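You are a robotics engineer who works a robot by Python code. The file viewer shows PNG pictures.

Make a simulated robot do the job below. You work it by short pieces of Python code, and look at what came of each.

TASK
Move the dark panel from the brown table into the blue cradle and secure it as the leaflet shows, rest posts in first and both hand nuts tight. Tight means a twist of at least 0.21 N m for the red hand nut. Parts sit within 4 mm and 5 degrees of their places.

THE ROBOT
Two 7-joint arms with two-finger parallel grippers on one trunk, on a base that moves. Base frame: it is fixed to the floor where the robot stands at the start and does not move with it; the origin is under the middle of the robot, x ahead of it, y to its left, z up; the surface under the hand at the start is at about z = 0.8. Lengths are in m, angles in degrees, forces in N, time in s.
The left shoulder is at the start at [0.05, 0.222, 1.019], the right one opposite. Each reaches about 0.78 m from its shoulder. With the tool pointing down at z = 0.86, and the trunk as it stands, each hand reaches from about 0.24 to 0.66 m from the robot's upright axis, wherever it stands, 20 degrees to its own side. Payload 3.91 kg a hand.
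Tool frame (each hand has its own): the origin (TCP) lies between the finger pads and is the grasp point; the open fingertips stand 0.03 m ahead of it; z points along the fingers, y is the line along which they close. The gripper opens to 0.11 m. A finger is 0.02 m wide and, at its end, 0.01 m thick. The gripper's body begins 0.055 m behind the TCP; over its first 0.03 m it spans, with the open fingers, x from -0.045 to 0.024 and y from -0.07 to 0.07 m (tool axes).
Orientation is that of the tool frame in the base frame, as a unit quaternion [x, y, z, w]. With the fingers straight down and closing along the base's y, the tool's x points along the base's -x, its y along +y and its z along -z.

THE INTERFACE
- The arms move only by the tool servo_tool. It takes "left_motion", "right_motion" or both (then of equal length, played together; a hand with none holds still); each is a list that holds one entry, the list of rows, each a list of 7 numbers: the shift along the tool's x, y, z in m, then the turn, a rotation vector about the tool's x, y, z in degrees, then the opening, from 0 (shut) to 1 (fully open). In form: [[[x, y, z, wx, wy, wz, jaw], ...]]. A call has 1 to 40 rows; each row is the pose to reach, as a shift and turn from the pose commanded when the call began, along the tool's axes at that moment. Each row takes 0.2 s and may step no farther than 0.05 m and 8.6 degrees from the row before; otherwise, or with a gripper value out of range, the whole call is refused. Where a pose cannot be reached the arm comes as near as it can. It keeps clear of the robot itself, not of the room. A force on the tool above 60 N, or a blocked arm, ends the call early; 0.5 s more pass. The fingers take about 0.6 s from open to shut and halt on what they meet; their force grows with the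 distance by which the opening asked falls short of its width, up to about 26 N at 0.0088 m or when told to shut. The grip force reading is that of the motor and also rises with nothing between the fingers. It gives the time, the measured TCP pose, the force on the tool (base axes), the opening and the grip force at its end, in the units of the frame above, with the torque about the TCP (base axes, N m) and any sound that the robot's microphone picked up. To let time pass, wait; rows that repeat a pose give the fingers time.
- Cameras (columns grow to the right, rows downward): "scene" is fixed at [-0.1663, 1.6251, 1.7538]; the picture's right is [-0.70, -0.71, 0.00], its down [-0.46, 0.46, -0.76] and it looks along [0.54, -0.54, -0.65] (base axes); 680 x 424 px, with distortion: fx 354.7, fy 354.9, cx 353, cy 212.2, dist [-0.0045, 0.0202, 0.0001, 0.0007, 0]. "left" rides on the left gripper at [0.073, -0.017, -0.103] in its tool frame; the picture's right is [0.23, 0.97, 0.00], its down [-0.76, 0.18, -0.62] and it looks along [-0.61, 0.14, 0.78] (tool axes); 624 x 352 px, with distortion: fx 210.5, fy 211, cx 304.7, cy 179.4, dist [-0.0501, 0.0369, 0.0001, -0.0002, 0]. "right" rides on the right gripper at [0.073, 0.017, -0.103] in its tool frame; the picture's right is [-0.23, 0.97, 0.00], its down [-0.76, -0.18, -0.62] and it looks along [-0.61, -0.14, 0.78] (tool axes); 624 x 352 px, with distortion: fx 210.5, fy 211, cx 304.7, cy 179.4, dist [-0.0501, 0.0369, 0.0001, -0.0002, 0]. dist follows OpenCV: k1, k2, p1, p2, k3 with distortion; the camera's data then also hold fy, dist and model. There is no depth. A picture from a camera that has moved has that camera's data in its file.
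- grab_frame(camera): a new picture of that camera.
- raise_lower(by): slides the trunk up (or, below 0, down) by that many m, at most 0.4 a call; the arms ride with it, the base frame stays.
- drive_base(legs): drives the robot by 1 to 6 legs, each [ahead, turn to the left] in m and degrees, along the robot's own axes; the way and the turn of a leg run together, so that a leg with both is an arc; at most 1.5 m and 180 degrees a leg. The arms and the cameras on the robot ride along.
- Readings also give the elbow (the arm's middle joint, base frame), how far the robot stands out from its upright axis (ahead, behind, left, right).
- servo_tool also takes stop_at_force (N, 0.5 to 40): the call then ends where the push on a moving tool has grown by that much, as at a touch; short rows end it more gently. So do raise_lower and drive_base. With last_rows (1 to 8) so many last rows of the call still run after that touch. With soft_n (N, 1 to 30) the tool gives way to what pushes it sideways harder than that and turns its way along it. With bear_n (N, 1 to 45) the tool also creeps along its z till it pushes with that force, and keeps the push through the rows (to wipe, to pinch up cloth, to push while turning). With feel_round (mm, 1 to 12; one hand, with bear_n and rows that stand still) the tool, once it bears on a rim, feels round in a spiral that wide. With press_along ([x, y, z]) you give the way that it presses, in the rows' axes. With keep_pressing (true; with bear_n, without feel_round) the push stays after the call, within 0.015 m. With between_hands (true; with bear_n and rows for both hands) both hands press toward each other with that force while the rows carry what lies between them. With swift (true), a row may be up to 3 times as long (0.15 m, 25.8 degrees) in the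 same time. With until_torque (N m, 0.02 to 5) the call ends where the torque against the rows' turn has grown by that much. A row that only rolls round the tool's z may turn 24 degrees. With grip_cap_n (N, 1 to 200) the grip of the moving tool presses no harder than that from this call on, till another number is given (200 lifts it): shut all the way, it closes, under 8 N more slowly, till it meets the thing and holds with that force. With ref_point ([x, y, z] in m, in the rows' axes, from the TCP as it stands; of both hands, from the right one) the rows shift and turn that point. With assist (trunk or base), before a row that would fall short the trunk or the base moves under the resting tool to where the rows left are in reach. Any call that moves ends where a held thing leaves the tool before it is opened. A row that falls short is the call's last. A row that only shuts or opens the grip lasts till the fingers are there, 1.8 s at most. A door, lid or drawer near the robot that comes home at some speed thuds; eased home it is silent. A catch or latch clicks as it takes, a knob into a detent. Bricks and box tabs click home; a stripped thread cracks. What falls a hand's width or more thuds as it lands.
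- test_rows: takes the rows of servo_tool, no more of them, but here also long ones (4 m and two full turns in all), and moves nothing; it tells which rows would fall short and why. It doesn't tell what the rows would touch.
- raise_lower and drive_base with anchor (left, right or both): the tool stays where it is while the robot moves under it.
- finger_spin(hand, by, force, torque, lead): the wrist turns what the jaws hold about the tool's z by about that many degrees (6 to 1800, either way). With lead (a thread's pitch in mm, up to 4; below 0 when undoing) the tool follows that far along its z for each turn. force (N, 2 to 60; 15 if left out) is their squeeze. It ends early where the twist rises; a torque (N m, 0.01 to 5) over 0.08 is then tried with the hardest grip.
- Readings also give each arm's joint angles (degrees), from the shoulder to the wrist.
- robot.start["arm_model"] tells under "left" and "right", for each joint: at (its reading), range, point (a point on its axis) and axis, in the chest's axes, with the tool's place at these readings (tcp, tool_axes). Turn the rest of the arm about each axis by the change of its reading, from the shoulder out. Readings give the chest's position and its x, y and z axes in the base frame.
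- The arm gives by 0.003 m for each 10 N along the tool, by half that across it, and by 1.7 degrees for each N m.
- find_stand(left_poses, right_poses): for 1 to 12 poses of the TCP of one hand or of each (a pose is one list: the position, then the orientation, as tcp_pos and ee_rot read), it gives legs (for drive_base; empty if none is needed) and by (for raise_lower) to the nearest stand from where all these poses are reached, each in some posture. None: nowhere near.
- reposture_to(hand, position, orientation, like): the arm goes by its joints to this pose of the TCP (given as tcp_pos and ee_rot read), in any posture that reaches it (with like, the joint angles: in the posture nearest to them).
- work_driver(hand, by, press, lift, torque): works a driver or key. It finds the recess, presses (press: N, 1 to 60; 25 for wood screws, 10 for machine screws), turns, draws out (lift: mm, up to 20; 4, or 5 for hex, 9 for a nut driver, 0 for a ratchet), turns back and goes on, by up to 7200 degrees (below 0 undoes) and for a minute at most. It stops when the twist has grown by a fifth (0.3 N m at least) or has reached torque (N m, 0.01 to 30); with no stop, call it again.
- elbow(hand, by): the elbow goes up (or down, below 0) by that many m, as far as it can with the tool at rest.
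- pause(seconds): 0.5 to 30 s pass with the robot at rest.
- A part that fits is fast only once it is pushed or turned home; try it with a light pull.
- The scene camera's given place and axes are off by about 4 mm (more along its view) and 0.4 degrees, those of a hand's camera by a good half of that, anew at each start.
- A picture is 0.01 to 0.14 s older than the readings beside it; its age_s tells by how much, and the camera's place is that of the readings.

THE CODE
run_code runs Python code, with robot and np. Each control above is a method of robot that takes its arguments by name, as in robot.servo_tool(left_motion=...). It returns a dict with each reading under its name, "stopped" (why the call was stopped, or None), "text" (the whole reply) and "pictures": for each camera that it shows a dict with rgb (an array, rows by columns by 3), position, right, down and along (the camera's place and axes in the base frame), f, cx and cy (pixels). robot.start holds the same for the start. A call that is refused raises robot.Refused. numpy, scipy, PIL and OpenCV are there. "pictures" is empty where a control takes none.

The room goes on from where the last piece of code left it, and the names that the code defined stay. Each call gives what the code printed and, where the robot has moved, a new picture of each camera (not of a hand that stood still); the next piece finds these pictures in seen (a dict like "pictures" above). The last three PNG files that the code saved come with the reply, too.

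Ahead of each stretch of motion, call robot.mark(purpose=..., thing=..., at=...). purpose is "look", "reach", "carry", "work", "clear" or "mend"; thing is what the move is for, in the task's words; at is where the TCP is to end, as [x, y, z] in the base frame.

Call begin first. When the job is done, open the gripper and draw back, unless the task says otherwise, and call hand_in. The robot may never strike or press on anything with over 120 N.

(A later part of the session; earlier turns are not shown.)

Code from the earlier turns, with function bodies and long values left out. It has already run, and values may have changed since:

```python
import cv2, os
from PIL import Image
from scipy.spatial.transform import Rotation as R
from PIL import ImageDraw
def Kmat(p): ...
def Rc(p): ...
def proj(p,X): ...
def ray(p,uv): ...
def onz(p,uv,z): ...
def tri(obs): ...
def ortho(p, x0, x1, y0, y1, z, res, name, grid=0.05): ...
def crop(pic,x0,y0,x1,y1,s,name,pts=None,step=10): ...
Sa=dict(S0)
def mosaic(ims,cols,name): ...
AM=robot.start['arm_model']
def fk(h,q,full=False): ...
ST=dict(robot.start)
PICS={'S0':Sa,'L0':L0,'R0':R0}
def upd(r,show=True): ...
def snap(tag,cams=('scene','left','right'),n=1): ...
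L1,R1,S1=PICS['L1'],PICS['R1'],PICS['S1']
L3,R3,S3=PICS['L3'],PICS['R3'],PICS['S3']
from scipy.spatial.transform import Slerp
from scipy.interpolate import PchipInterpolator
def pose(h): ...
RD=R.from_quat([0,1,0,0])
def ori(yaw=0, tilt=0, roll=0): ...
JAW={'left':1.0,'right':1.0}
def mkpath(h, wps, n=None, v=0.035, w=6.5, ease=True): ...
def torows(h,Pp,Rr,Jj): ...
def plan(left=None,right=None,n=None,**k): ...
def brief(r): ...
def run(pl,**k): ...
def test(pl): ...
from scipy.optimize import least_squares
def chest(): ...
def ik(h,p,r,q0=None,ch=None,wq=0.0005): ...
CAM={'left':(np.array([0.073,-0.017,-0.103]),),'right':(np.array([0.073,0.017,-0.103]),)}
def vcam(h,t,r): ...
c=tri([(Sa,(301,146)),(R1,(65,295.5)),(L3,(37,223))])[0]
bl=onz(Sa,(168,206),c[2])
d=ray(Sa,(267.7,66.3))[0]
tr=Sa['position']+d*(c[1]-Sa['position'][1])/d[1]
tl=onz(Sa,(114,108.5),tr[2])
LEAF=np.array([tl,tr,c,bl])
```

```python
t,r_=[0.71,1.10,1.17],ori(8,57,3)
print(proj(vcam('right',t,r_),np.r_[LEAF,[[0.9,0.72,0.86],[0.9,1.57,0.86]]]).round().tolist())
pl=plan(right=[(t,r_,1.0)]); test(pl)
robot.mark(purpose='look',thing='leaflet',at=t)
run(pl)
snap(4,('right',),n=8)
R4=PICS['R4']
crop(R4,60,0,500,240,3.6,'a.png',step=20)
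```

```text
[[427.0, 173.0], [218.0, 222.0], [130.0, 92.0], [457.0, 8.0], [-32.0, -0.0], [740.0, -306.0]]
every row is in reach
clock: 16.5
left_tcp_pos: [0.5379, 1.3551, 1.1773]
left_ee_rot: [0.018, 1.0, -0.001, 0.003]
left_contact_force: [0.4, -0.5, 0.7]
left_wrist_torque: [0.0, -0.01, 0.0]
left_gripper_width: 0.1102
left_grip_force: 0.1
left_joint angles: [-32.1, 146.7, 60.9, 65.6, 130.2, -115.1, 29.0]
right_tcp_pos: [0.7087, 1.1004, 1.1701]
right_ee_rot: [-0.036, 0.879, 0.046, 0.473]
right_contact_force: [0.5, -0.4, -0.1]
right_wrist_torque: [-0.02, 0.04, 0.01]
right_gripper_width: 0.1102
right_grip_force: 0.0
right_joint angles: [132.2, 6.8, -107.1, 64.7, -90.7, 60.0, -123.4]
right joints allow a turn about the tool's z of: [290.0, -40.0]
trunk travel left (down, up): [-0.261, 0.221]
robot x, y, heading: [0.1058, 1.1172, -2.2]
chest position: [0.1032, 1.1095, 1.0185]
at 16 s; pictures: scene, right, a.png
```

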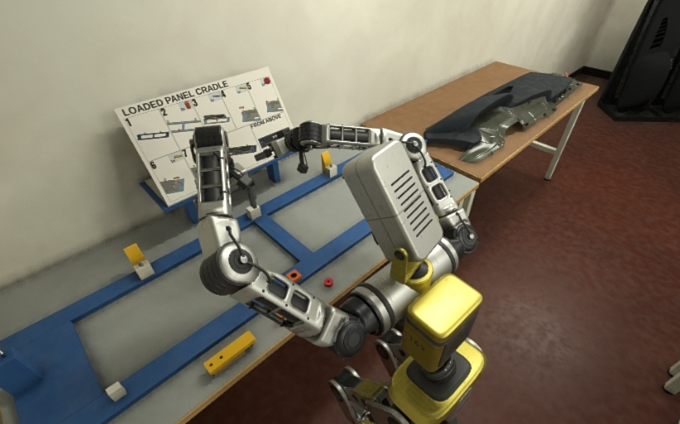

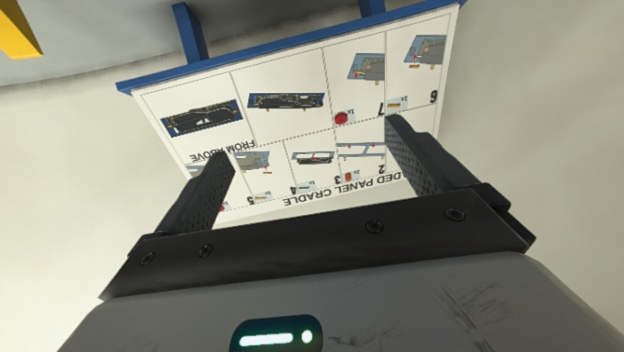

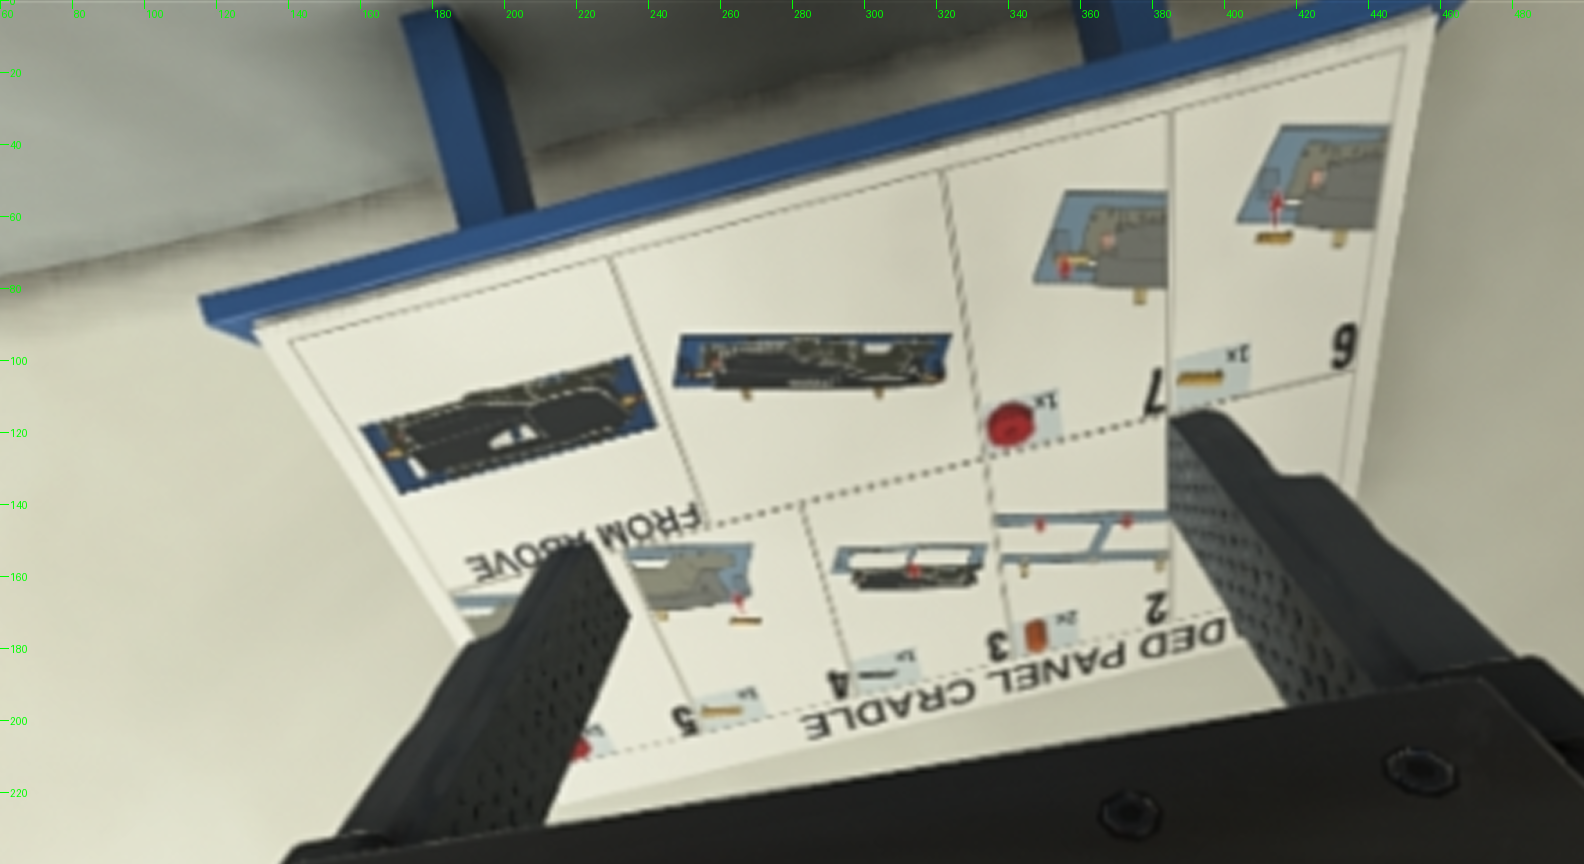

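```python
def leaf(p,u0,u1,v0,v1,W,name):
    Hh=int(W*(v1-v0)*0.6/(u1-u0)); u,v=np.meshgrid(np.linspace(u0,u1,W),np.linspace(v0,v1,Hh))
    X=LEAF[0]+u[...,None]*(LEAF[1]-LEAF[0])+v[...,None]*(LEAF[3]-LEAF[0])
    uv=proj(p,X.reshape(-1,3)).astype(np.float32)
    Image.fromarray(cv2.remap(p['rgb'],uv[:,0].reshape(u.shape),uv[:,1].reshape(u.shape),cv2.INTER_LANCZOS4)).save(name)
leaf(R4,0.38,1,0.62,0.92,1600,'a.png')
leaf(R4,0,0.42,0.52,0.97,1400,'b.png')
leaf(R4,0.18,0.85,0.08,0.58,1600,'c.png')
```

```text
at 16 s; pictures: a.png, b.png, c.png
```

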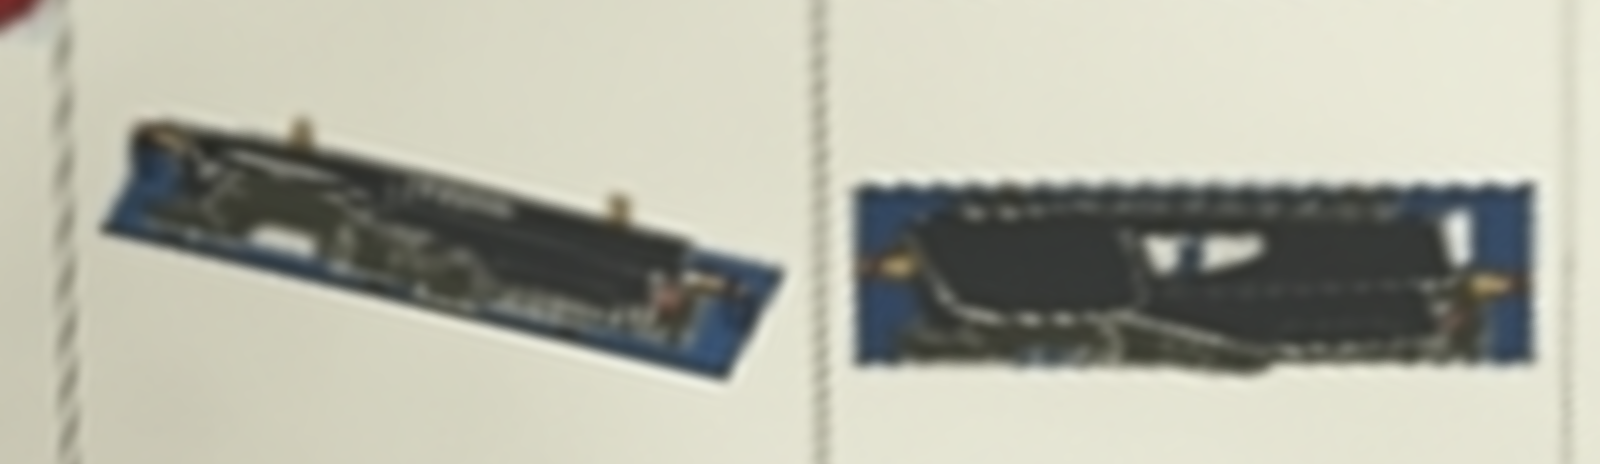

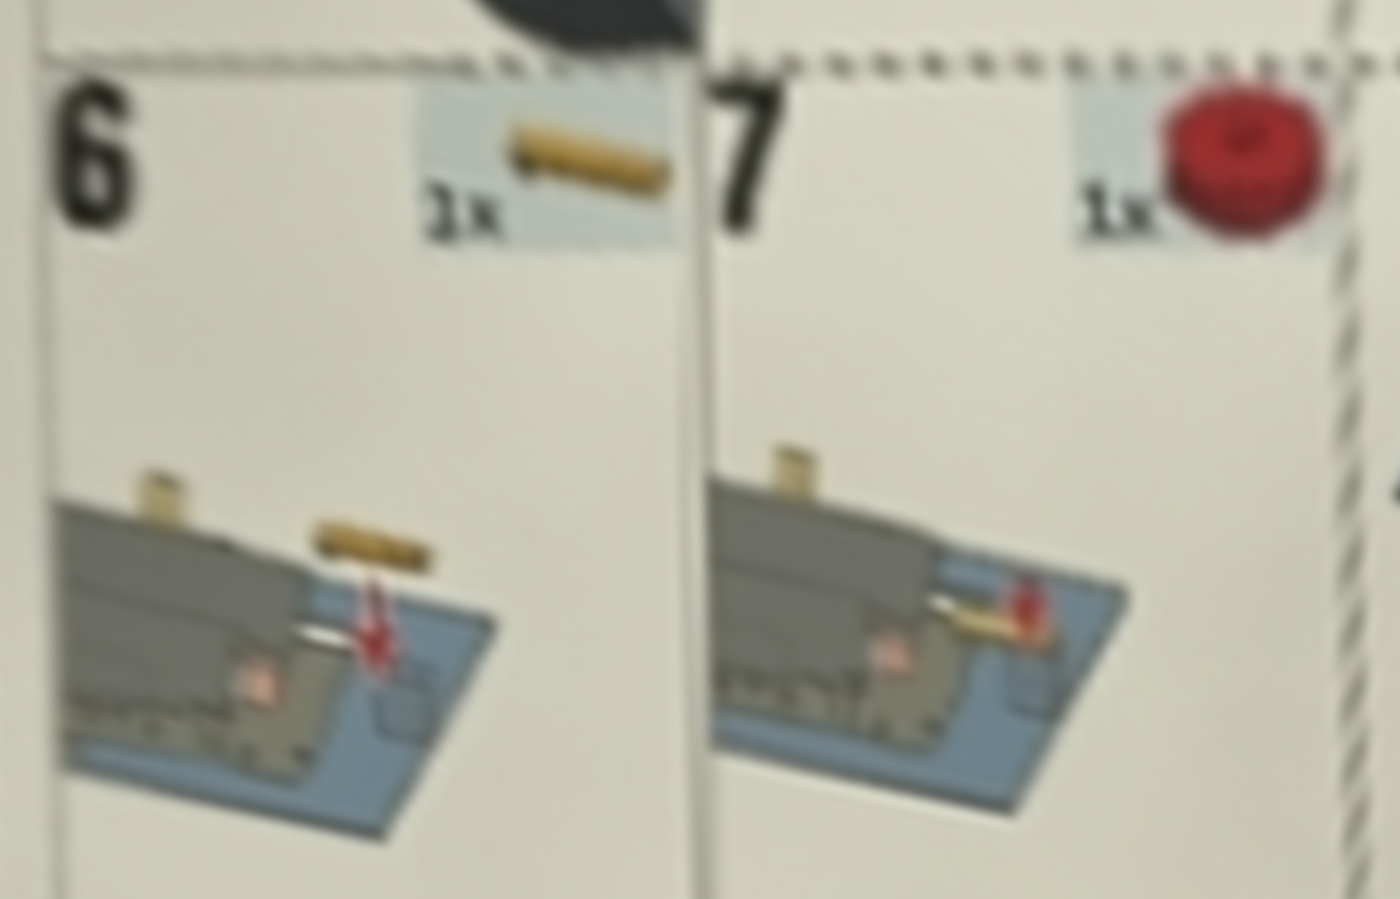

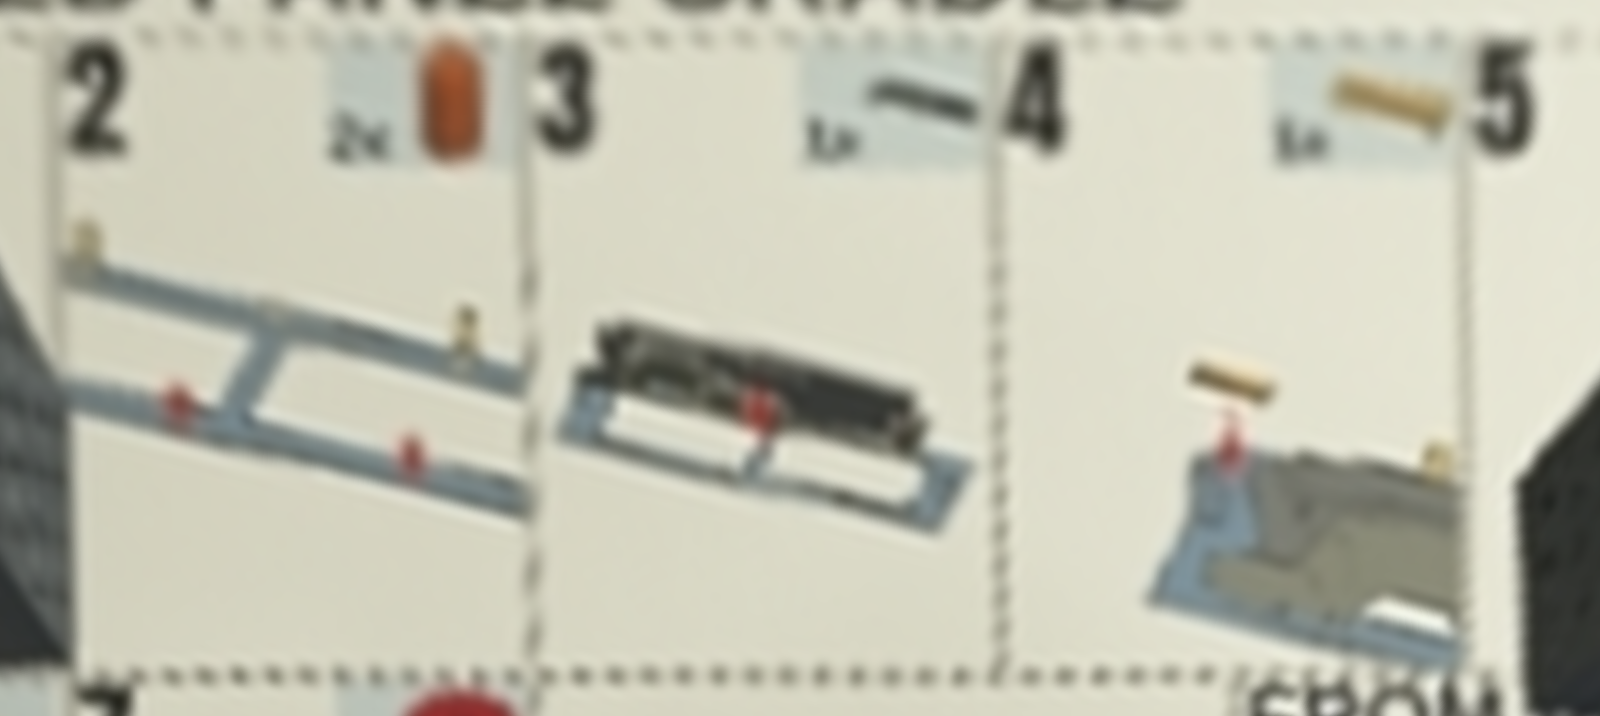

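```python
OBS={
'postA':{'S0':(279.8,315.3),'R2':(122,60.8)},
'postB':{'S0':(295.7,304.0),'R2':(92.5,20.5)},
'sock1':{'S0':(293.4,275.0),'R3':(404.8,44.0),'L3':(234.6,29.0)},
'sock2':{'S0':(390.4,205.6),'R3':(170.8,121.0),'L0':(462.8,150.7)},
'nutR':{'S0':(383.4,238.0),'R3':(209.2,53.0),'L0':(545.4,126.4)},
'clLa':{'S0':(220.8,356.8),'R2':(180.6,148.9),'L3':(423.2,8.3)},
'clLb':{'S0':(210.6,364.3),'R2':(187.5,158.8),'L3':(439.4,13.0)},
'clRa':{'S0':(412.2,214.8),'L0':(494.6,112.8),'R3':(130,75)},
'clRb':{'S0':(416.8,211.1),'L0':(483,110),'R3':(116,79)},
'pinL':{'S0':(140.8,264.5),'R2':(27.5,199),'R3':(551,169.5),'L3':(352.3,207.5)},
'pinR':{'S0':(330.5,165.5),'R1':(87.5,238.3)},
}
LM={}
for k,o in OBS.items():
    X,e=tri([(PICS[n],uv) for n,uv in o.items()]); LM[k]=X; print(k,X,e)
for t,r in (([0.55,0.98,1.05],ori(10,20)),([0.58,0.98,1.03],ori(0,25)),([0.55,0.95,1.03],ori(15,20))):
    print(proj(vcam('right',t,r),[LM[k] for k in('pinR','pinL','sock1','sock2')]).round().tolist(),ik('right',t,r))
for t,r in (([0.43,1.35,0.92],ori(0,0)),([0.43,1.35,0.92],ori(-20,0))):
    print(proj(vcam('left',t,r),[LM[k] for k in('postA','postB','sock1','clLa')]).round().tolist(),ik('left',t,r),ik('left',t,r,[20,40,0,110,0,-90,0]))
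```

```text
postA [0.4539 1.3369 0.7789] [array([-0. , -0.1]), array([0.2, 0. ])]
postB [0.4548 1.2735 0.7752] [array([-0. , -0.2]), array([0.5, 0.2])]
sock1 [0.5157 1.2225 0.823 ] [array([1.7, 0.4]), array([ 2.2, -1. ]), array([0.2, 3.4])]
sock2 [0.5322 0.7078 0.8167] [array([1. , 0.3]), array([1., 0.]), array([-0.2,  1.4])]
nutR [0.4352 0.8607 0.804 ] [array([ 1., -0.]), array([ 1.3, -0.5]), array([-0.9,  1.3])]
clLa [0.4252 1.5367 0.8274] [array([ 2.7, -0.4]), array([1.2, 2. ]), array([-0.9,  3.1])]
clLb [0.4258 1.5668 0.8268] [array([ 2.6, -0.4]), array([1.1, 2. ]), array([-1.2,  3. ])]
clRa [0.4277 0.6987 0.8259] [array([0.8, 0.1]), array([-0.4,  1.4]), array([ 0.8, -0.2])]
clRb [0.4276 0.6682 0.8271] [array([0.9, 0.2]), array([-0.2,  1.3]), array([1.2, 0.1])]
pinL [0.8906 1.5678 0.8475] [array([2.6, 0.8]), array([3.9, 0.9]), array([0.3, 1.2]), array([-0.3,  1.9])]
pinR [0.9003 0.7157 0.8492] [array([0. , 0.1]), array([-0.3,  0.1])]
[[201.0, 192.0], [536.0, 160.0], [531.0, -63.0], [27.0, -1.0]] (array([ 135.3,   33.5, -107.4,   99.5,  -67.5,   80.6, -130. ]), np.float64(0.0), np.float64(0.0))
[[222.0, 186.0], [664.0, 98.0], [1010.0, -729.0], [-1.0, 7.0]] (array([ 134.8,   30.5, -112.4,   99.1,  -74.2,   75.2, -118.6]), np.float64(0.0), np.float64(0.0))
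[[195.0, 195.0], [522.0, 178.0], [552.0, -24.0], [19.0, -27.0]] (array([ 133.9,   40. , -109. ,  103.5,  -69.3,   78.5, -137.3]), np.float64(0.0), np.float64(0.0))
[[289.0, 114.0], [236.0, 102.0], [178.0, 158.0], [474.0, 147.0]] (array([-37. , 115.7,  51.3, 129.8, 112.7, -85.4,  59.2]), np.float64(0.0), np.float64(0.0)) (array([  71.7,   63.2,  -47.7,  129.8,  100.7, -115. ,   68. ]), np.float64(0.0), np.float64(0.0))
[[296.0, 118.0], [246.0, 123.0], [213.0, 189.0], [516.0, 81.0]] (array([-38.8, 115.1,  53.4, 129.8, 112.2, -86.4,  39.5]), np.float64(0.0), np.float64(0.0)) (array([  71.7,   63.2,  -47.7,  129.8,  100.7, -115. ,   48. ]), np.float64(0.0), np.float64(0.0))
at 16 s; pictures: none, as the robot has not moved
```

```python
print(onz(Sa,[(279.8,315.3),(295.7,304.0)],0.822))
pl=plan(left=[([0.425,1.348,0.92],ori(-10),0.45)],right=[([0.55,1.0,1.05],ori(15,17),1.0)]); test(pl)
robot.mark(purpose='reach',thing='rest post',at=[0.425,1.348,0.83])
run(pl)
snap(5,n=4)
L5,R5=PICS['L5'],PICS['R5']
crop(L5,120,40,520,240,4,'a.png',step=20)
crop(R5,0,0,624,300,2.5,'b.png',step=20)
```

```text
[[0.4262 1.3498 0.822 ]
 [0.4245 1.2907 0.822 ]]
every row is in reach
clock: 19.2
left_tcp_pos: [0.4244, 1.3485, 0.9213]
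left_ee_rot: [0.088, 0.996, -0.002, -0.001]
left_contact_force: [-0.9, 0.1, -0.4]
left_wrist_torque: [0.0, -0.01, -0.02]
left_gripper_width: 0.0488
left_grip_force: 0.1
left_joint angles: [-35.9, 115.7, 50.4, 130.8, 113.3, -85.0, 49.6]
right_tcp_pos: [0.5507, 0.9977, 1.0511]
right_ee_rot: [-0.133, 0.98, 0.017, 0.148]
right_contact_force: [0.3, 0.3, -0.3]
right_wrist_torque: [-0.01, 0.02, 0.0]
right_gripper_width: 0.1102
right_grip_force: 0.1
right_joint angles: [132.1, 30.5, -104.1, 95.5, -65.9, 83.4, -135.2]
left joints allow a turn about the tool's z of: [220.0, -140.0]
right joints allow a turn about the tool's z of: [330.0, -40.0]
trunk travel left (down, up): [-0.261, 0.221]
robot x, y, heading: [0.1058, 1.1172, -2.2]
chest position: [0.1033, 1.1095, 1.019]
at 19 s; pictures: scene, right, left, a.png, b.png
```

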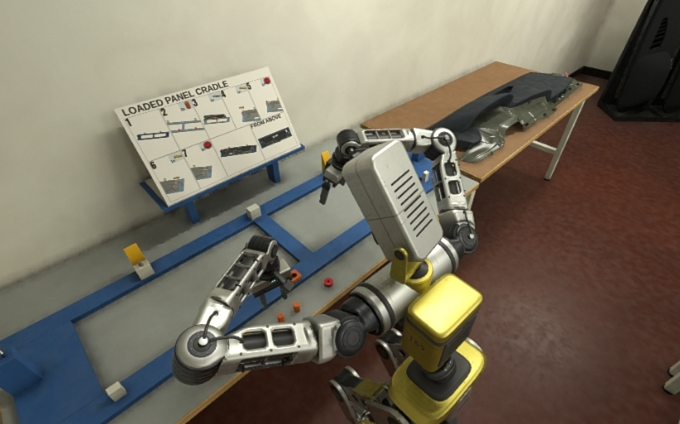

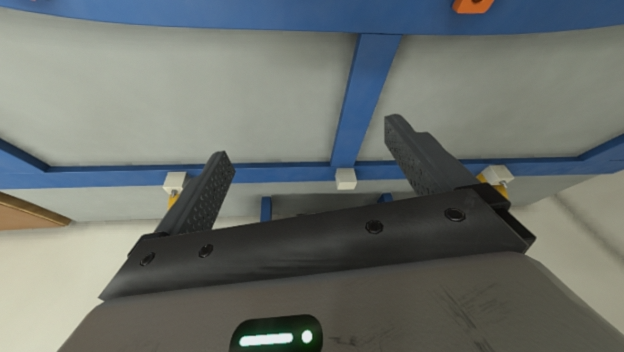

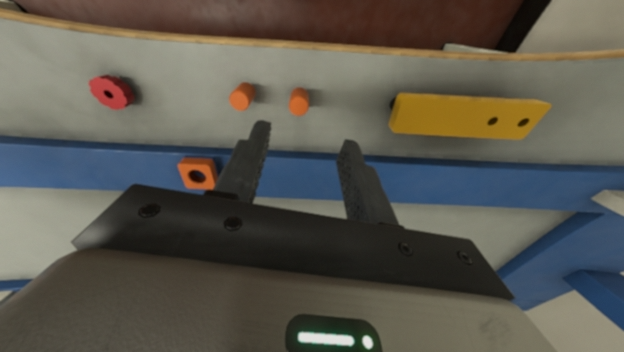

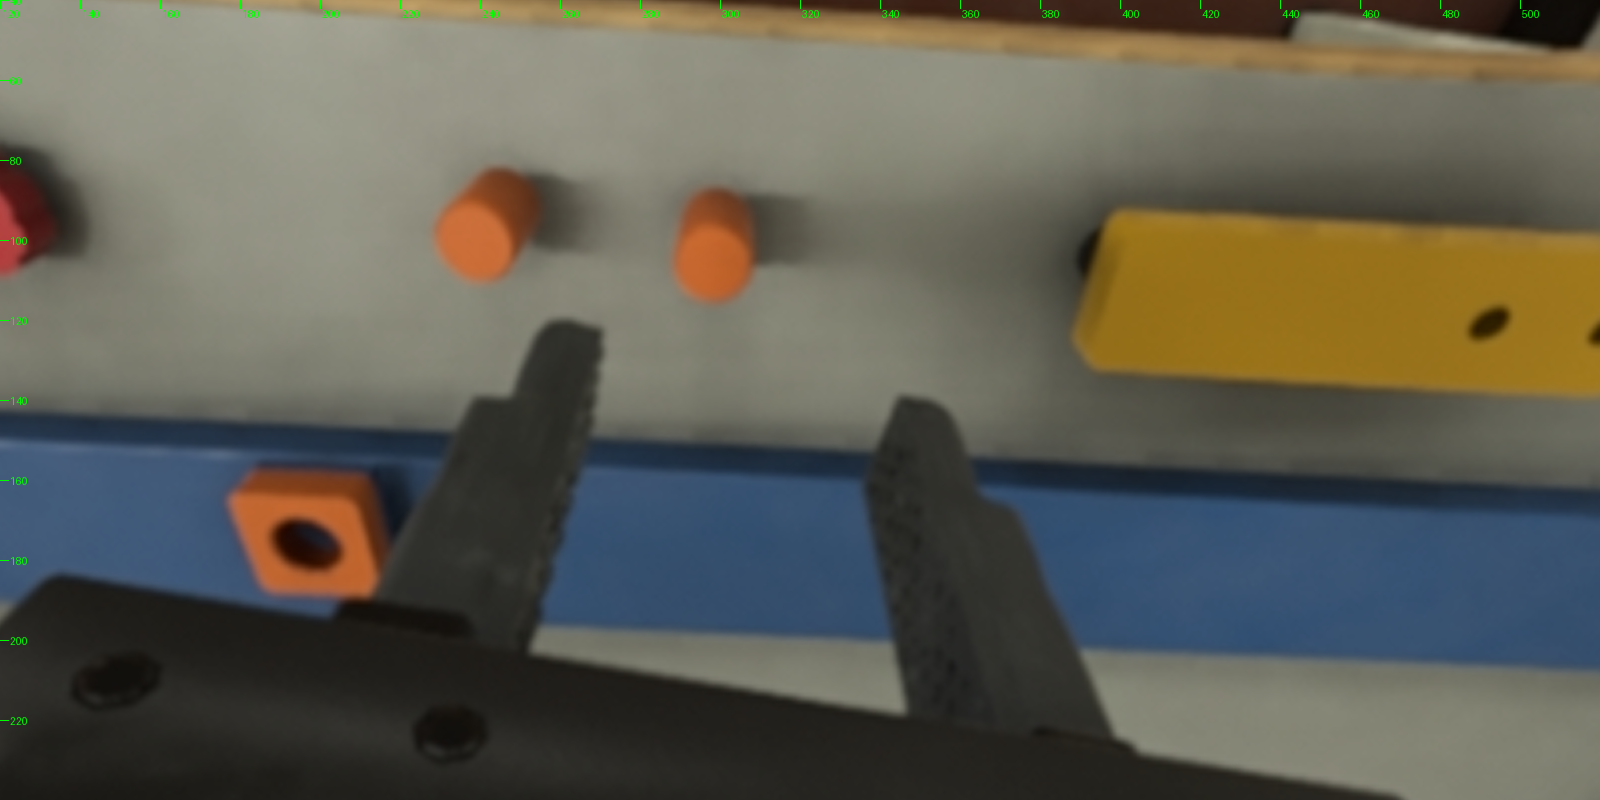

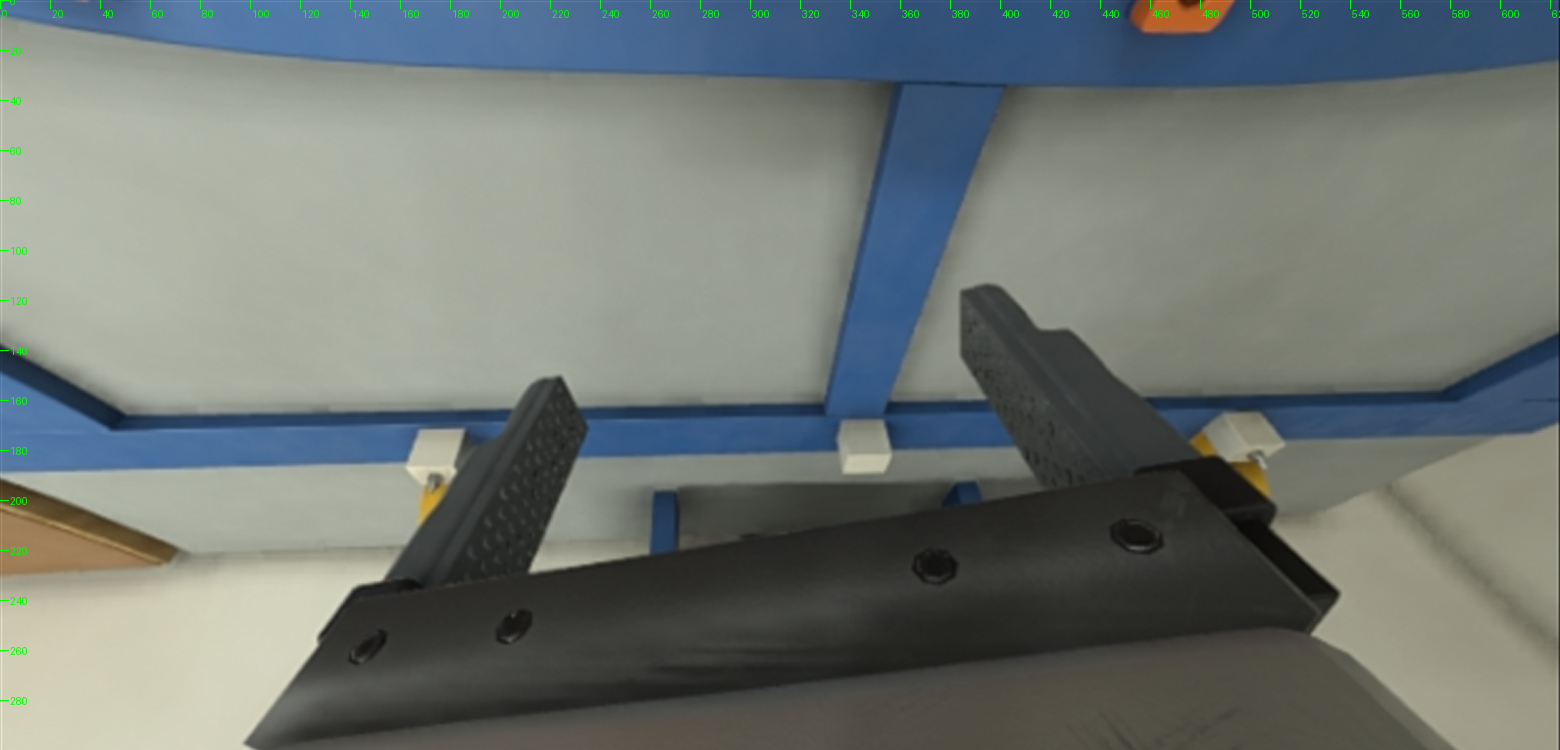

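```python
def blob(p,uv,rad,ch=0,dark=True):
    a=p['rgb'][...,ch].astype(np.float32); s=8
    M=np.array([[s,0,-(uv[0]-rad)*s],[0,s,-(uv[1]-rad)*s]],float)
    w=cv2.warpAffine(a,M,(int(2*rad*s),int(2*rad*s)),flags=cv2.INTER_CUBIC,borderMode=cv2.BORDER_REPLICATE)
    if not dark: w=-w
    c=int(rad*s); sub=w[c-16:c+17,c-16:c+17]; lo=np.percentile(sub,10); hi=np.percentile(w,88)
    i,j=np.unravel_index(sub.argmin(),sub.shape)
    n,lab=cv2.connectedComponents((w<(lo+hi)/2).astype(np.uint8)); m=lab==lab[c-16+i,c-16+j]
    ys,xs=np.nonzero(m); return np.array([xs.mean()/s+uv[0]-rad,ys.mean()/s+uv[1]-rad]),m.sum()/s/s
OBS['postA']['L5']=(298.4,105.6); OBS['postB']['L5']=(238.6,100.3); OBS['sock1']['L5']=(196.7,176); OBS['clLa']['L5']=(492.3,121); OBS['clLb']['L5']=(523,122)
OBS['nutL']={'S0':(328,281),'L5':(108,94),'R3':(355,0.5)}; del OBS['nutL']['R3']
for k in('sock1','sock2','nutR','nutL','clLa','clLb','clRa','clRb'):
    for n,uv in OBS[k].items():
        rad=(13 if n=='L5' else 9 if n in('L3','R3') and k=='sock1' else 6.5) if k.startswith('sock') else (8 if n=='L5' else 5 if n=='L3' else 3.5)
        b,ar=blob(PICS[n],uv,rad); print(k,n,uv,b.round(2),round(ar,1)); OBS[k][n]=tuple(b)
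def patches(keys,name,pics=None,rad=12,s=8,cols=8):
    ims=[]
    for k in keys:
        for n in (pics or [n for n in PICS if n[0]!='S' or n=='S0']):
            p=CP(n); uv=proj(p,LM[k])[0]
            if not(2<uv[0]<p['rgb'].shape[1]-2 and 2<uv[1]<p['rgb'].shape[0]-2): continue
            if n[0]!='S' and 100<uv[0]<520 and uv[1]>(235-(uv[0]-140)*0.14 if n[0]=='R' else 185+(uv[0]-130)*0.15): continue
            u0,v0=int(round(uv[0]))-rad,int(round(uv[1]))-rad
            im=crop(p,u0,v0,u0+2*rad,v0+2*rad,s,None,pts=[uv],step=5); d=ImageDraw.Draw(im); d.text((30,2*rad*s-12),'%s %s %.1f,%.1f'%(k,n,*uv),fill=(255,0,255))
            if n in OBS.get(k,{}):
                o=(np.array(OBS[k][n])-(u0,v0))*s; d.ellipse([o[0]-2,o[1]-2,o[0]+2,o[1]+2],fill=(255,0,0))
            ims.append(im)
    mosaic(ims,cols,name)
for n in('S0','L0','R0'): PICS[n]['cam']={'S':'scene','L':'left','R':'right'}[n[0]]
MNT={'S':np.zeros(6),'L':np.zeros(6),'R':np.zeros(6)}; DP={}
def corr(p,m):
    q=dict(p); M=Rc(p); q['position']=p['position']+m[:3]@M; M=R.from_rotvec(m[3:]).as_matrix().T@M; q['right'],q['down'],q['along']=M; return q
def CP(n): return corr(PICS[n],MNT[n[0]]+DP.get(n,0))
LM.update(cA=np.array([0.565,1.105,0.808]),cB=np.array([0.565,1.165,0.808]),cC=np.array([0.865,0.445,0.808]),cD=np.array([0.865,1.8,0.808]),cE=np.array([0.497,0.285,0.808]))
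patches(['cA','cB','cC','cD','cE'],'a.png',cols=7,rad=14)
```

```text
sock1 S0 (293.4, 275.0) [293.37 274.96] 19.1
sock1 R3 (404.8, 44.0) [404.38  44.12] 106.8
sock1 L3 (234.6, 29.0) [234.44  29.22] 121.1
sock1 L5 (196.7, 176) [196.52 176.03] 159.6
sock2 S0 (390.4, 205.6) [390.46 205.72] 8.1
sock2 R3 (170.8, 121.0) [170.77 121.23] 53.1
sock2 L0 (462.8, 150.7) [462.75 150.8 ] 32.9
nutR S0 (383.4, 238.0) [383.42 237.95] 3.5
nutR R3 (209.2, 53.0) [209.22  52.97] 12.6
nutR L0 (545.4, 126.4) [545.41 126.33] 10.0
nutL S0 (328, 281) [327.94 280.86] 4.8
nutL L5 (108, 94) [108.02  93.89] 43.2
clLa S0 (220.8, 356.8) [220.67 356.85] 7.1
clLa R2 (180.6, 148.9) [180.62 148.91] 7.7
clLa L3 (423.2, 8.3) [423.23   8.53] 22.0
clLa L5 (492.3, 121) [492.25 120.75] 51.1
clLb S0 (210.6, 364.3) [210.6  364.41] 7.2
clLb R2 (187.5, 158.8) [187.47 158.78] 7.2
clLb L3 (439.4, 13.0) [439.38  12.79] 22.9
clLb L5 (523, 122) [522.97 122.01] 54.6
clRa S0 (412.2, 214.8) [412.27 214.75] 4.4
clRa L0 (494.6, 112.8) [494.64 112.73] 10.9
clRa R3 (130, 75) [129.2   75.31] 13.5
clRb S0 (416.8, 211.1) [416.9  211.13] 4.9
clRb L0 (483, 110) [482.81 109.8 ] 10.8
clRb R3 (116, 79) [116.2   79.41] 13.1
at 19 s; pictures: a.png
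```

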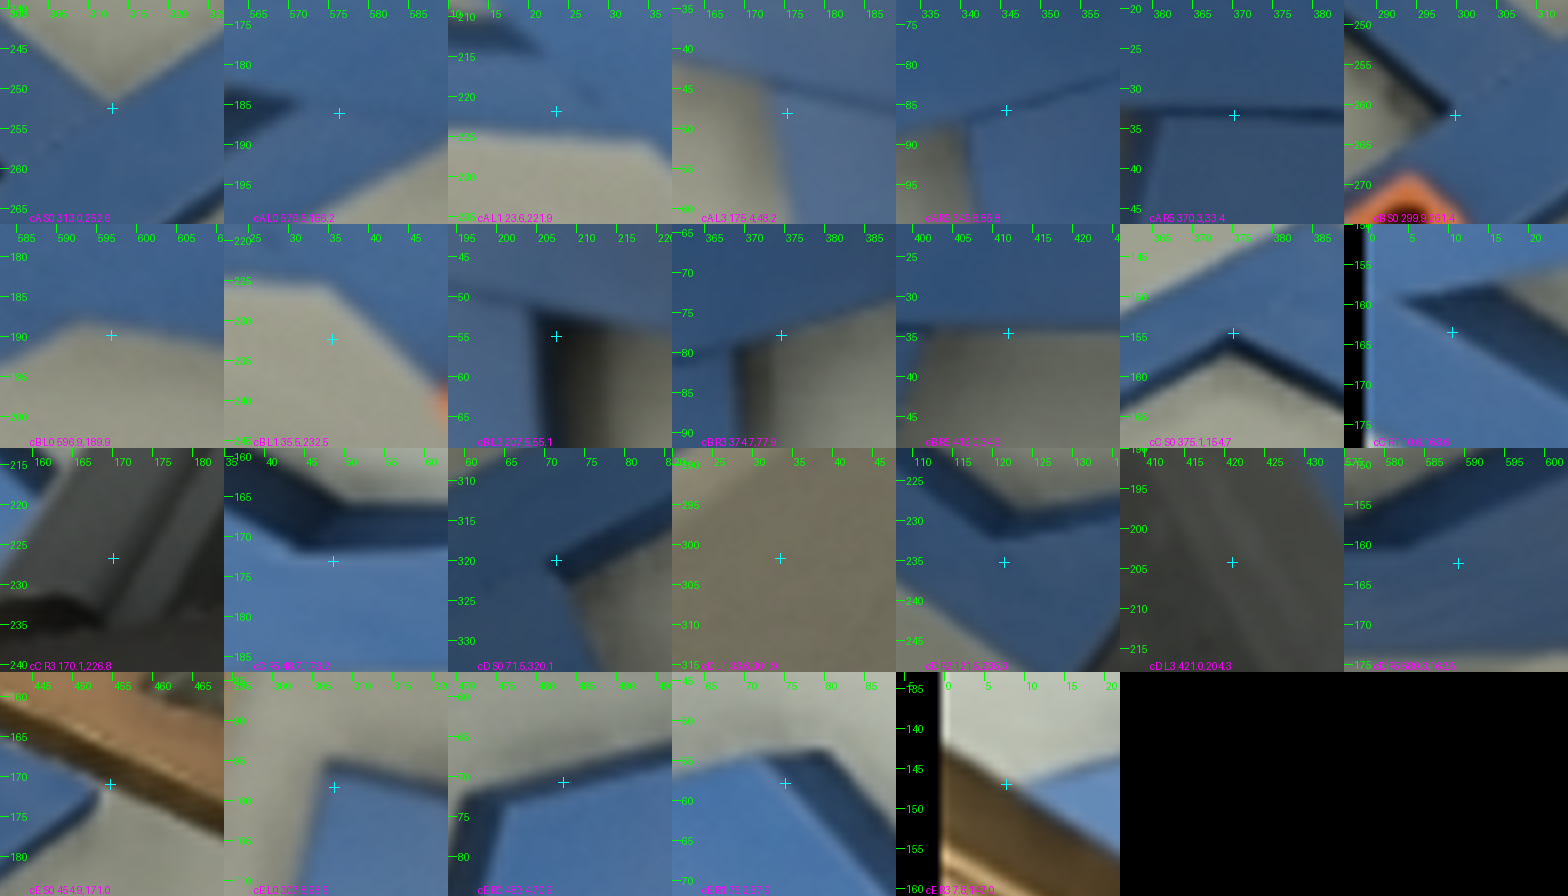

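```python
OBS['cA']={'S0':(312.9,252.2),'L0':(571.3,184.7),'L3':(172.6,44.6),'R3':(341.0,87.1),'R5':(361.0,33.5)}
OBS['cB']={'S0':(299.6,260.6),'L0':(593,188.1),'L1':(35,225.9),'L3':(204.3,51.5),'R3':(368.6,79.3),'R5':(401.8,34.0)}
OBS['cC']={'S0':(374.5,154.0),'R1':(3,159.5),'R5':(44.7,172.1)}
OBS['cD']={'S0':(70,320.2),'R2':(120.6,232.5),'R5':(582.7,160.4)}
OBS['cE']={'L0':(306.3,96.5),'R0':(475.8,73.8),'R1':(71.5,54.5),'S0':(453.8,172)}
from scipy.sparse import lil_matrix
WT={'pinL':0.3,'pinR':0.3,'postA':0.7,'postB':0.7}
def BA(show=True,extra=None):
    keys=[k for k in OBS if len(OBS[k])>=2]; pics=sorted({n for k in keys for n in OBS[k]}); hp=[n for n in pics if n[0]!='S']
    for k in keys:
        if k not in LM: LM[k]=tri([(CP(n),uv) for n,uv in OBS[k].items()])[0]
    by={n:([i for i,k in enumerate(keys) if n in OBS[k]],np.array([OBS[k][n] for k in keys if n in OBS[k]]),np.array([WT.get(k,1) for k in keys if n in OBS[k]])) for n in pics}
    sg={'S':np.r_[.004,.004,.008,[np.radians(.4)]*3],'L':np.r_[.0022,.0022,.004,[np.radians(.25)]*3]}; sg['R']=sg['L']; sp=np.r_[[.0006]*3,[np.radians(.13)]*3]
    x0=np.r_[np.concatenate([MNT[c]/sg[c] for c in 'SLR']),np.concatenate([DP.get(n,np.zeros(6))/sp for n in hp]),np.concatenate([LM[k] for k in keys])*500]
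    def un(x):
        m={c:x[6*i:6*i+6]*sg[c] for i,c in enumerate('SLR')}; d={n:x[18+6*i:24+6*i]*sp for i,n in enumerate(hp)}
        return m,d,x[18+6*len(hp):].reshape(-1,3)/500
    def f(x):
        m,d,X=un(x); out=[x[:18+6*len(hp)]]
        for n in pics:
            i,uv,w=by[n]; out.append(((proj(corr(PICS[n],m[n[0]]+d.get(n,0)),X[i])-uv)*w[:,None]/0.3).ravel())
        if extra: out.append(extra(dict(zip(keys,X)),m))
        return np.concatenate(out)
    s=least_squares(f,x0,loss='soft_l1',f_scale=2.5,max_nfev=25)
    m,d,X=un(s.x); MNT.update(m); DP.update(d); LM.update(zip(keys,X))
    sd=np.sqrt(np.diag(np.linalg.inv(s.jac.T@s.jac)))
    for i,c in enumerate('SLR'): print(c,(m[c][:3]*1000).round(1),np.degrees(m[c][3:]).round(2),'sd',(sd[6*i:6*i+3]*sg[c][:3]*1000).round(1),np.degrees(sd[6*i+3:6*i+6]*sg[c][3:]).round(2))
    print('cost',s.cost,len(s.fun)-len(x0))
    sx=sd[18+6*len(hp):].reshape(-1,3)*2
    for i,k in enumerate(keys):
        if show is True or (show and k in show): print(k,LM[k],sx[i].round(1),' '.join('%s(%.1f,%.1f)'%(n,*(proj(CP(n),LM[k])[0]-uv)) for n,uv in OBS[k].items()))
def extra(X,m):
    z=np.array([X[k][2] for k in('cA','cB','cC','cD','cE')]); return np.r_[(z-z.mean())/0.0005,(X['postA'][2]-X['postB'][2])/0.001,(X['clLa'][2]-X['clLb'][2])/0.0003,(X['nutL'][2]-X['nutR'][2])/0.0003]
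import time; t0=time.time(); BA(extra=extra); print(time.time()-t0)
for n in DP: print(n,(DP[n][:3]*1000).round(1),np.degrees(DP[n][3:]).round(2))
```

```text
S [ 1.1 -0.2  8.6] [-0.07  0.18 -0.37] sd [2.5 2.9 2.4] [0.13 0.11 0.1 ]
L [-0.7  1.5  3.6] [-0.2  -0.04 -0.33] sd [1.3 1.4 2. ] [0.15 0.1  0.09]
R [0.2 0.4 0.7] [ 0.07  0.24 -0.05] sd [1.1 1.6 1.8] [0.14 0.09 0.09]
cost 12.970060709630149 75
postA [0.4262 1.341  0.8128] [1.6 1.1 3.1] S0(0.0,-0.0) R2(-0.0,0.3) L5(-0.1,-0.1)
postB [0.4242 1.282  0.8129] [1.5 1.2 3.1] S0(0.1,0.1) R2(-0.0,-0.1) L5(0.1,0.0)
sock1 [0.5167 1.2197 0.8205] [1.1 1.1 2.3] S0(0.0,-0.0) R3(0.0,-0.0) L3(-0.1,0.0) L5(0.1,-0.0)
sock2 [0.5335 0.7049 0.8144] [1.1 1.2 2.2] S0(0.1,0.0) R3(0.0,-0.0) L0(-0.0,0.1)
nutR [0.436  0.8577 0.8012] [1.1 1.1 2.2] S0(-0.0,-0.0) R3(-0.0,-0.1) L0(-0.0,0.1)
clLa [0.4254 1.5349 0.8228] [1.3 1.5 2.4] S0(0.1,-0.0) R2(-0.0,-0.0) L3(-0.0,0.0) L5(0.1,0.0)
clLb [0.4254 1.5648 0.8229] [1.3 1.5 2.4] S0(-0.1,0.0) R2(0.0,0.0) L3(0.0,-0.1) L5(-0.1,0.0)
clRa [0.4289 0.6949 0.8242] [1.1 1.2 2.1] S0(-0.0,-0.1) L0(-0.0,-0.0) R3(0.0,-0.0)
clRb [0.429  0.6647 0.8244] [1.1 1.2 2.1] S0(-0.0,0.1) L0(0.0,-0.0) R3(-0.0,0.1)
pinL [0.8837 1.5653 0.8497] [3.5 2.5 3. ] S0(0.3,-0.3) R2(0.2,-0.0) R3(-0.0,0.1) L3(0.2,0.2)
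pinR [0.8923 0.7156 0.8478] [5.4 3.5 4.5] S0(0.1,0.3) R1(-0.1,0.1)
nutL [0.4296 1.1446 0.8012] [1.2 1.4 2.2] S0(-0.1,0.1) L5(-0.0,0.0)
cA [0.5679 1.0959 0.8   ] [1.1 1.1 2.3] S0(-0.3,-0.2) L0(0.5,-0.1) L3(0.1,0.2) R3(-0.3,0.2) R5(-0.2,-0.1)
cB [0.5667 1.1555 0.8006] [1.2 1.2 2.3] S0(0.3,0.1) L0(-0.4,0.1) L1(0.0,0.1) L3(-0.0,-0.3) R3(0.1,-0.1) R5(0.2,0.1)
cC [0.8712 0.4353 0.8005] [1.7 1.8 2.3] S0(0.1,0.2) R1(-0.0,-0.0) R5(0.0,-0.0)
cD [0.8613 1.7951 0.8004] [2.2 2.4 2.3] S0(-0.0,-0.0) R2(0.0,-0.0) R5(-0.0,-0.1)
cE [0.5015 0.2803 0.8003] [1.2 1.2 2.3] L0(-0.1,-0.0) R0(0.0,-0.0) R1(0.1,-0.0) S0(-0.1,-0.3)
1.704927921295166
L0 [-0.1  0.1 -0. ] [-0.04 -0.03  0.02]
L1 [-0.   0.1 -0. ] [-0.05 -0.01 -0.06]
L3 [-0.1 -0.1 -0.1] [ 0.05  0.03 -0.05]
L5 [0.1 0.1 0.2] [-0.01  0.01  0.01]
R0 [ 0.1 -0.  -0.1] [0.02 0.04 0.01]
R1 [ 0.1 -0.1  0. ] [ 0.01 -0.01  0.08]
R2 [-0.   0.2  0. ] [-0.04  0.04 -0.06]
R3 [-0.2  0.  -0.1] [-0.01 -0.08 -0.01]
R5 [ 0.1 -0.1  0.1] [ 0.04  0.07 -0.03]
at 19 s; pictures: none, as the robot has not moved
```

```python
for n,h in(('L0','left'),('R0','right')):
    PICS[n]['tcp']=np.array(robot.start[h+'_tcp_pos']); PICS[n]['rot']=np.array(robot.start[h+'_ee_rot'])
NOM={'L':np.array([0.073,-0.017,-0.103]),'R':np.array([0.073,0.017,-0.103])}
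for c in 'LR':
    ps=[p for n,p in PICS.items() if n[0]==c]
    print(c,np.mean([R.from_quat(p['rot']).inv().apply(p['position']-p['tcp']) for p in ps],0),np.std([R.from_quat(p['rot']).inv().apply(p['position']-p['tcp']) for p in ps],0)); print(np.mean([Rc(p)@R.from_quat(p['rot']).as_matrix() for p in ps],0))
def toolcam(n,cal=True):
    p=dict(PICS[n]); sg=1 if n[0]=='R' else -1
    p['position']=NOM[n[0]].copy(); p['right']=np.array([-0.2275*sg,0.9738,0]); p['down']=np.array([-0.7612,-0.1778*sg,-0.6236]); p['along']=np.array([-0.6073,-0.1419*sg,0.7817])
    return corr(p,MNT[n[0]]) if cal else p
def tips(w): return np.array([[x,y*w/2,0.03] for y in(-1,1) for x in(0.01,-0.01)])
ims=[]
for n,w in(('L3',0.1102),('L5',0.0488),('R3',0.1102)):
    uv=proj(toolcam(n),tips(w)); print(n,uv.round(1).tolist())
    for c in (uv[:2].mean(0),uv[2:].mean(0)):
        c=c.round(); ims.append(crop(PICS[n],c[0]-25,c[1]-25,c[0]+25,c[1]+25,10,None,pts=uv,step=5))
mosaic(ims,3,'a.png')
def circ(c,r,n=24): a=np.linspace(0,2*np.pi,n,endpoint=False); return np.array(c)+r*np.c_[np.cos(a),np.sin(a),0*a]
def dots(pic,X,box,s,name,col=(0,255,255)):
    im=crop(pic,*box,s,None); d=ImageDraw.Draw(im)
    for u,v in (proj(pic,X)-box[:2])*s: d.ellipse([u-1.5,v-1.5,u+1.5,v+1.5],fill=col)
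    if name: im.save(name)
    return im
X=np.concatenate([circ(LM[k]-[0,0,dz],0.009) for k in('postA','postB') for dz in(0,0.032)]+[circ(LM['sock1'],0.0105),circ(LM['sock1']-[0,0,0.014],0.0105)])
dots(CP('L5'),X,(170,70,320,200),8,'b.png')
```

```text
L [ 0.0734 -0.0162 -0.1031] [0.0007 0.0003 0.0006]
[[ 0.2263  0.9741 -0.0005]
 [-0.7621  0.1767 -0.6229]
 [-0.6066  0.1413  0.7823]]
R [ 0.0732  0.018  -0.1031] [0.0008 0.0007 0.0009]
[[-0.2274  0.9738 -0.0005]
 [-0.7615 -0.1781 -0.6232]
 [-0.607  -0.1413  0.782 ]]
L3 [[225.8, 110.3], [225.6, 137.8], [384.4, 145.8], [372.6, 168.0]]
L5 [[273.4, 120.7], [269.4, 146.7], [343.8, 136.5], [334.6, 160.1]]
R3 [[226.6, 148.4], [237.9, 170.2], [382.2, 115.1], [382.3, 141.7]]
at 19 s; pictures: a.png, b.png
```

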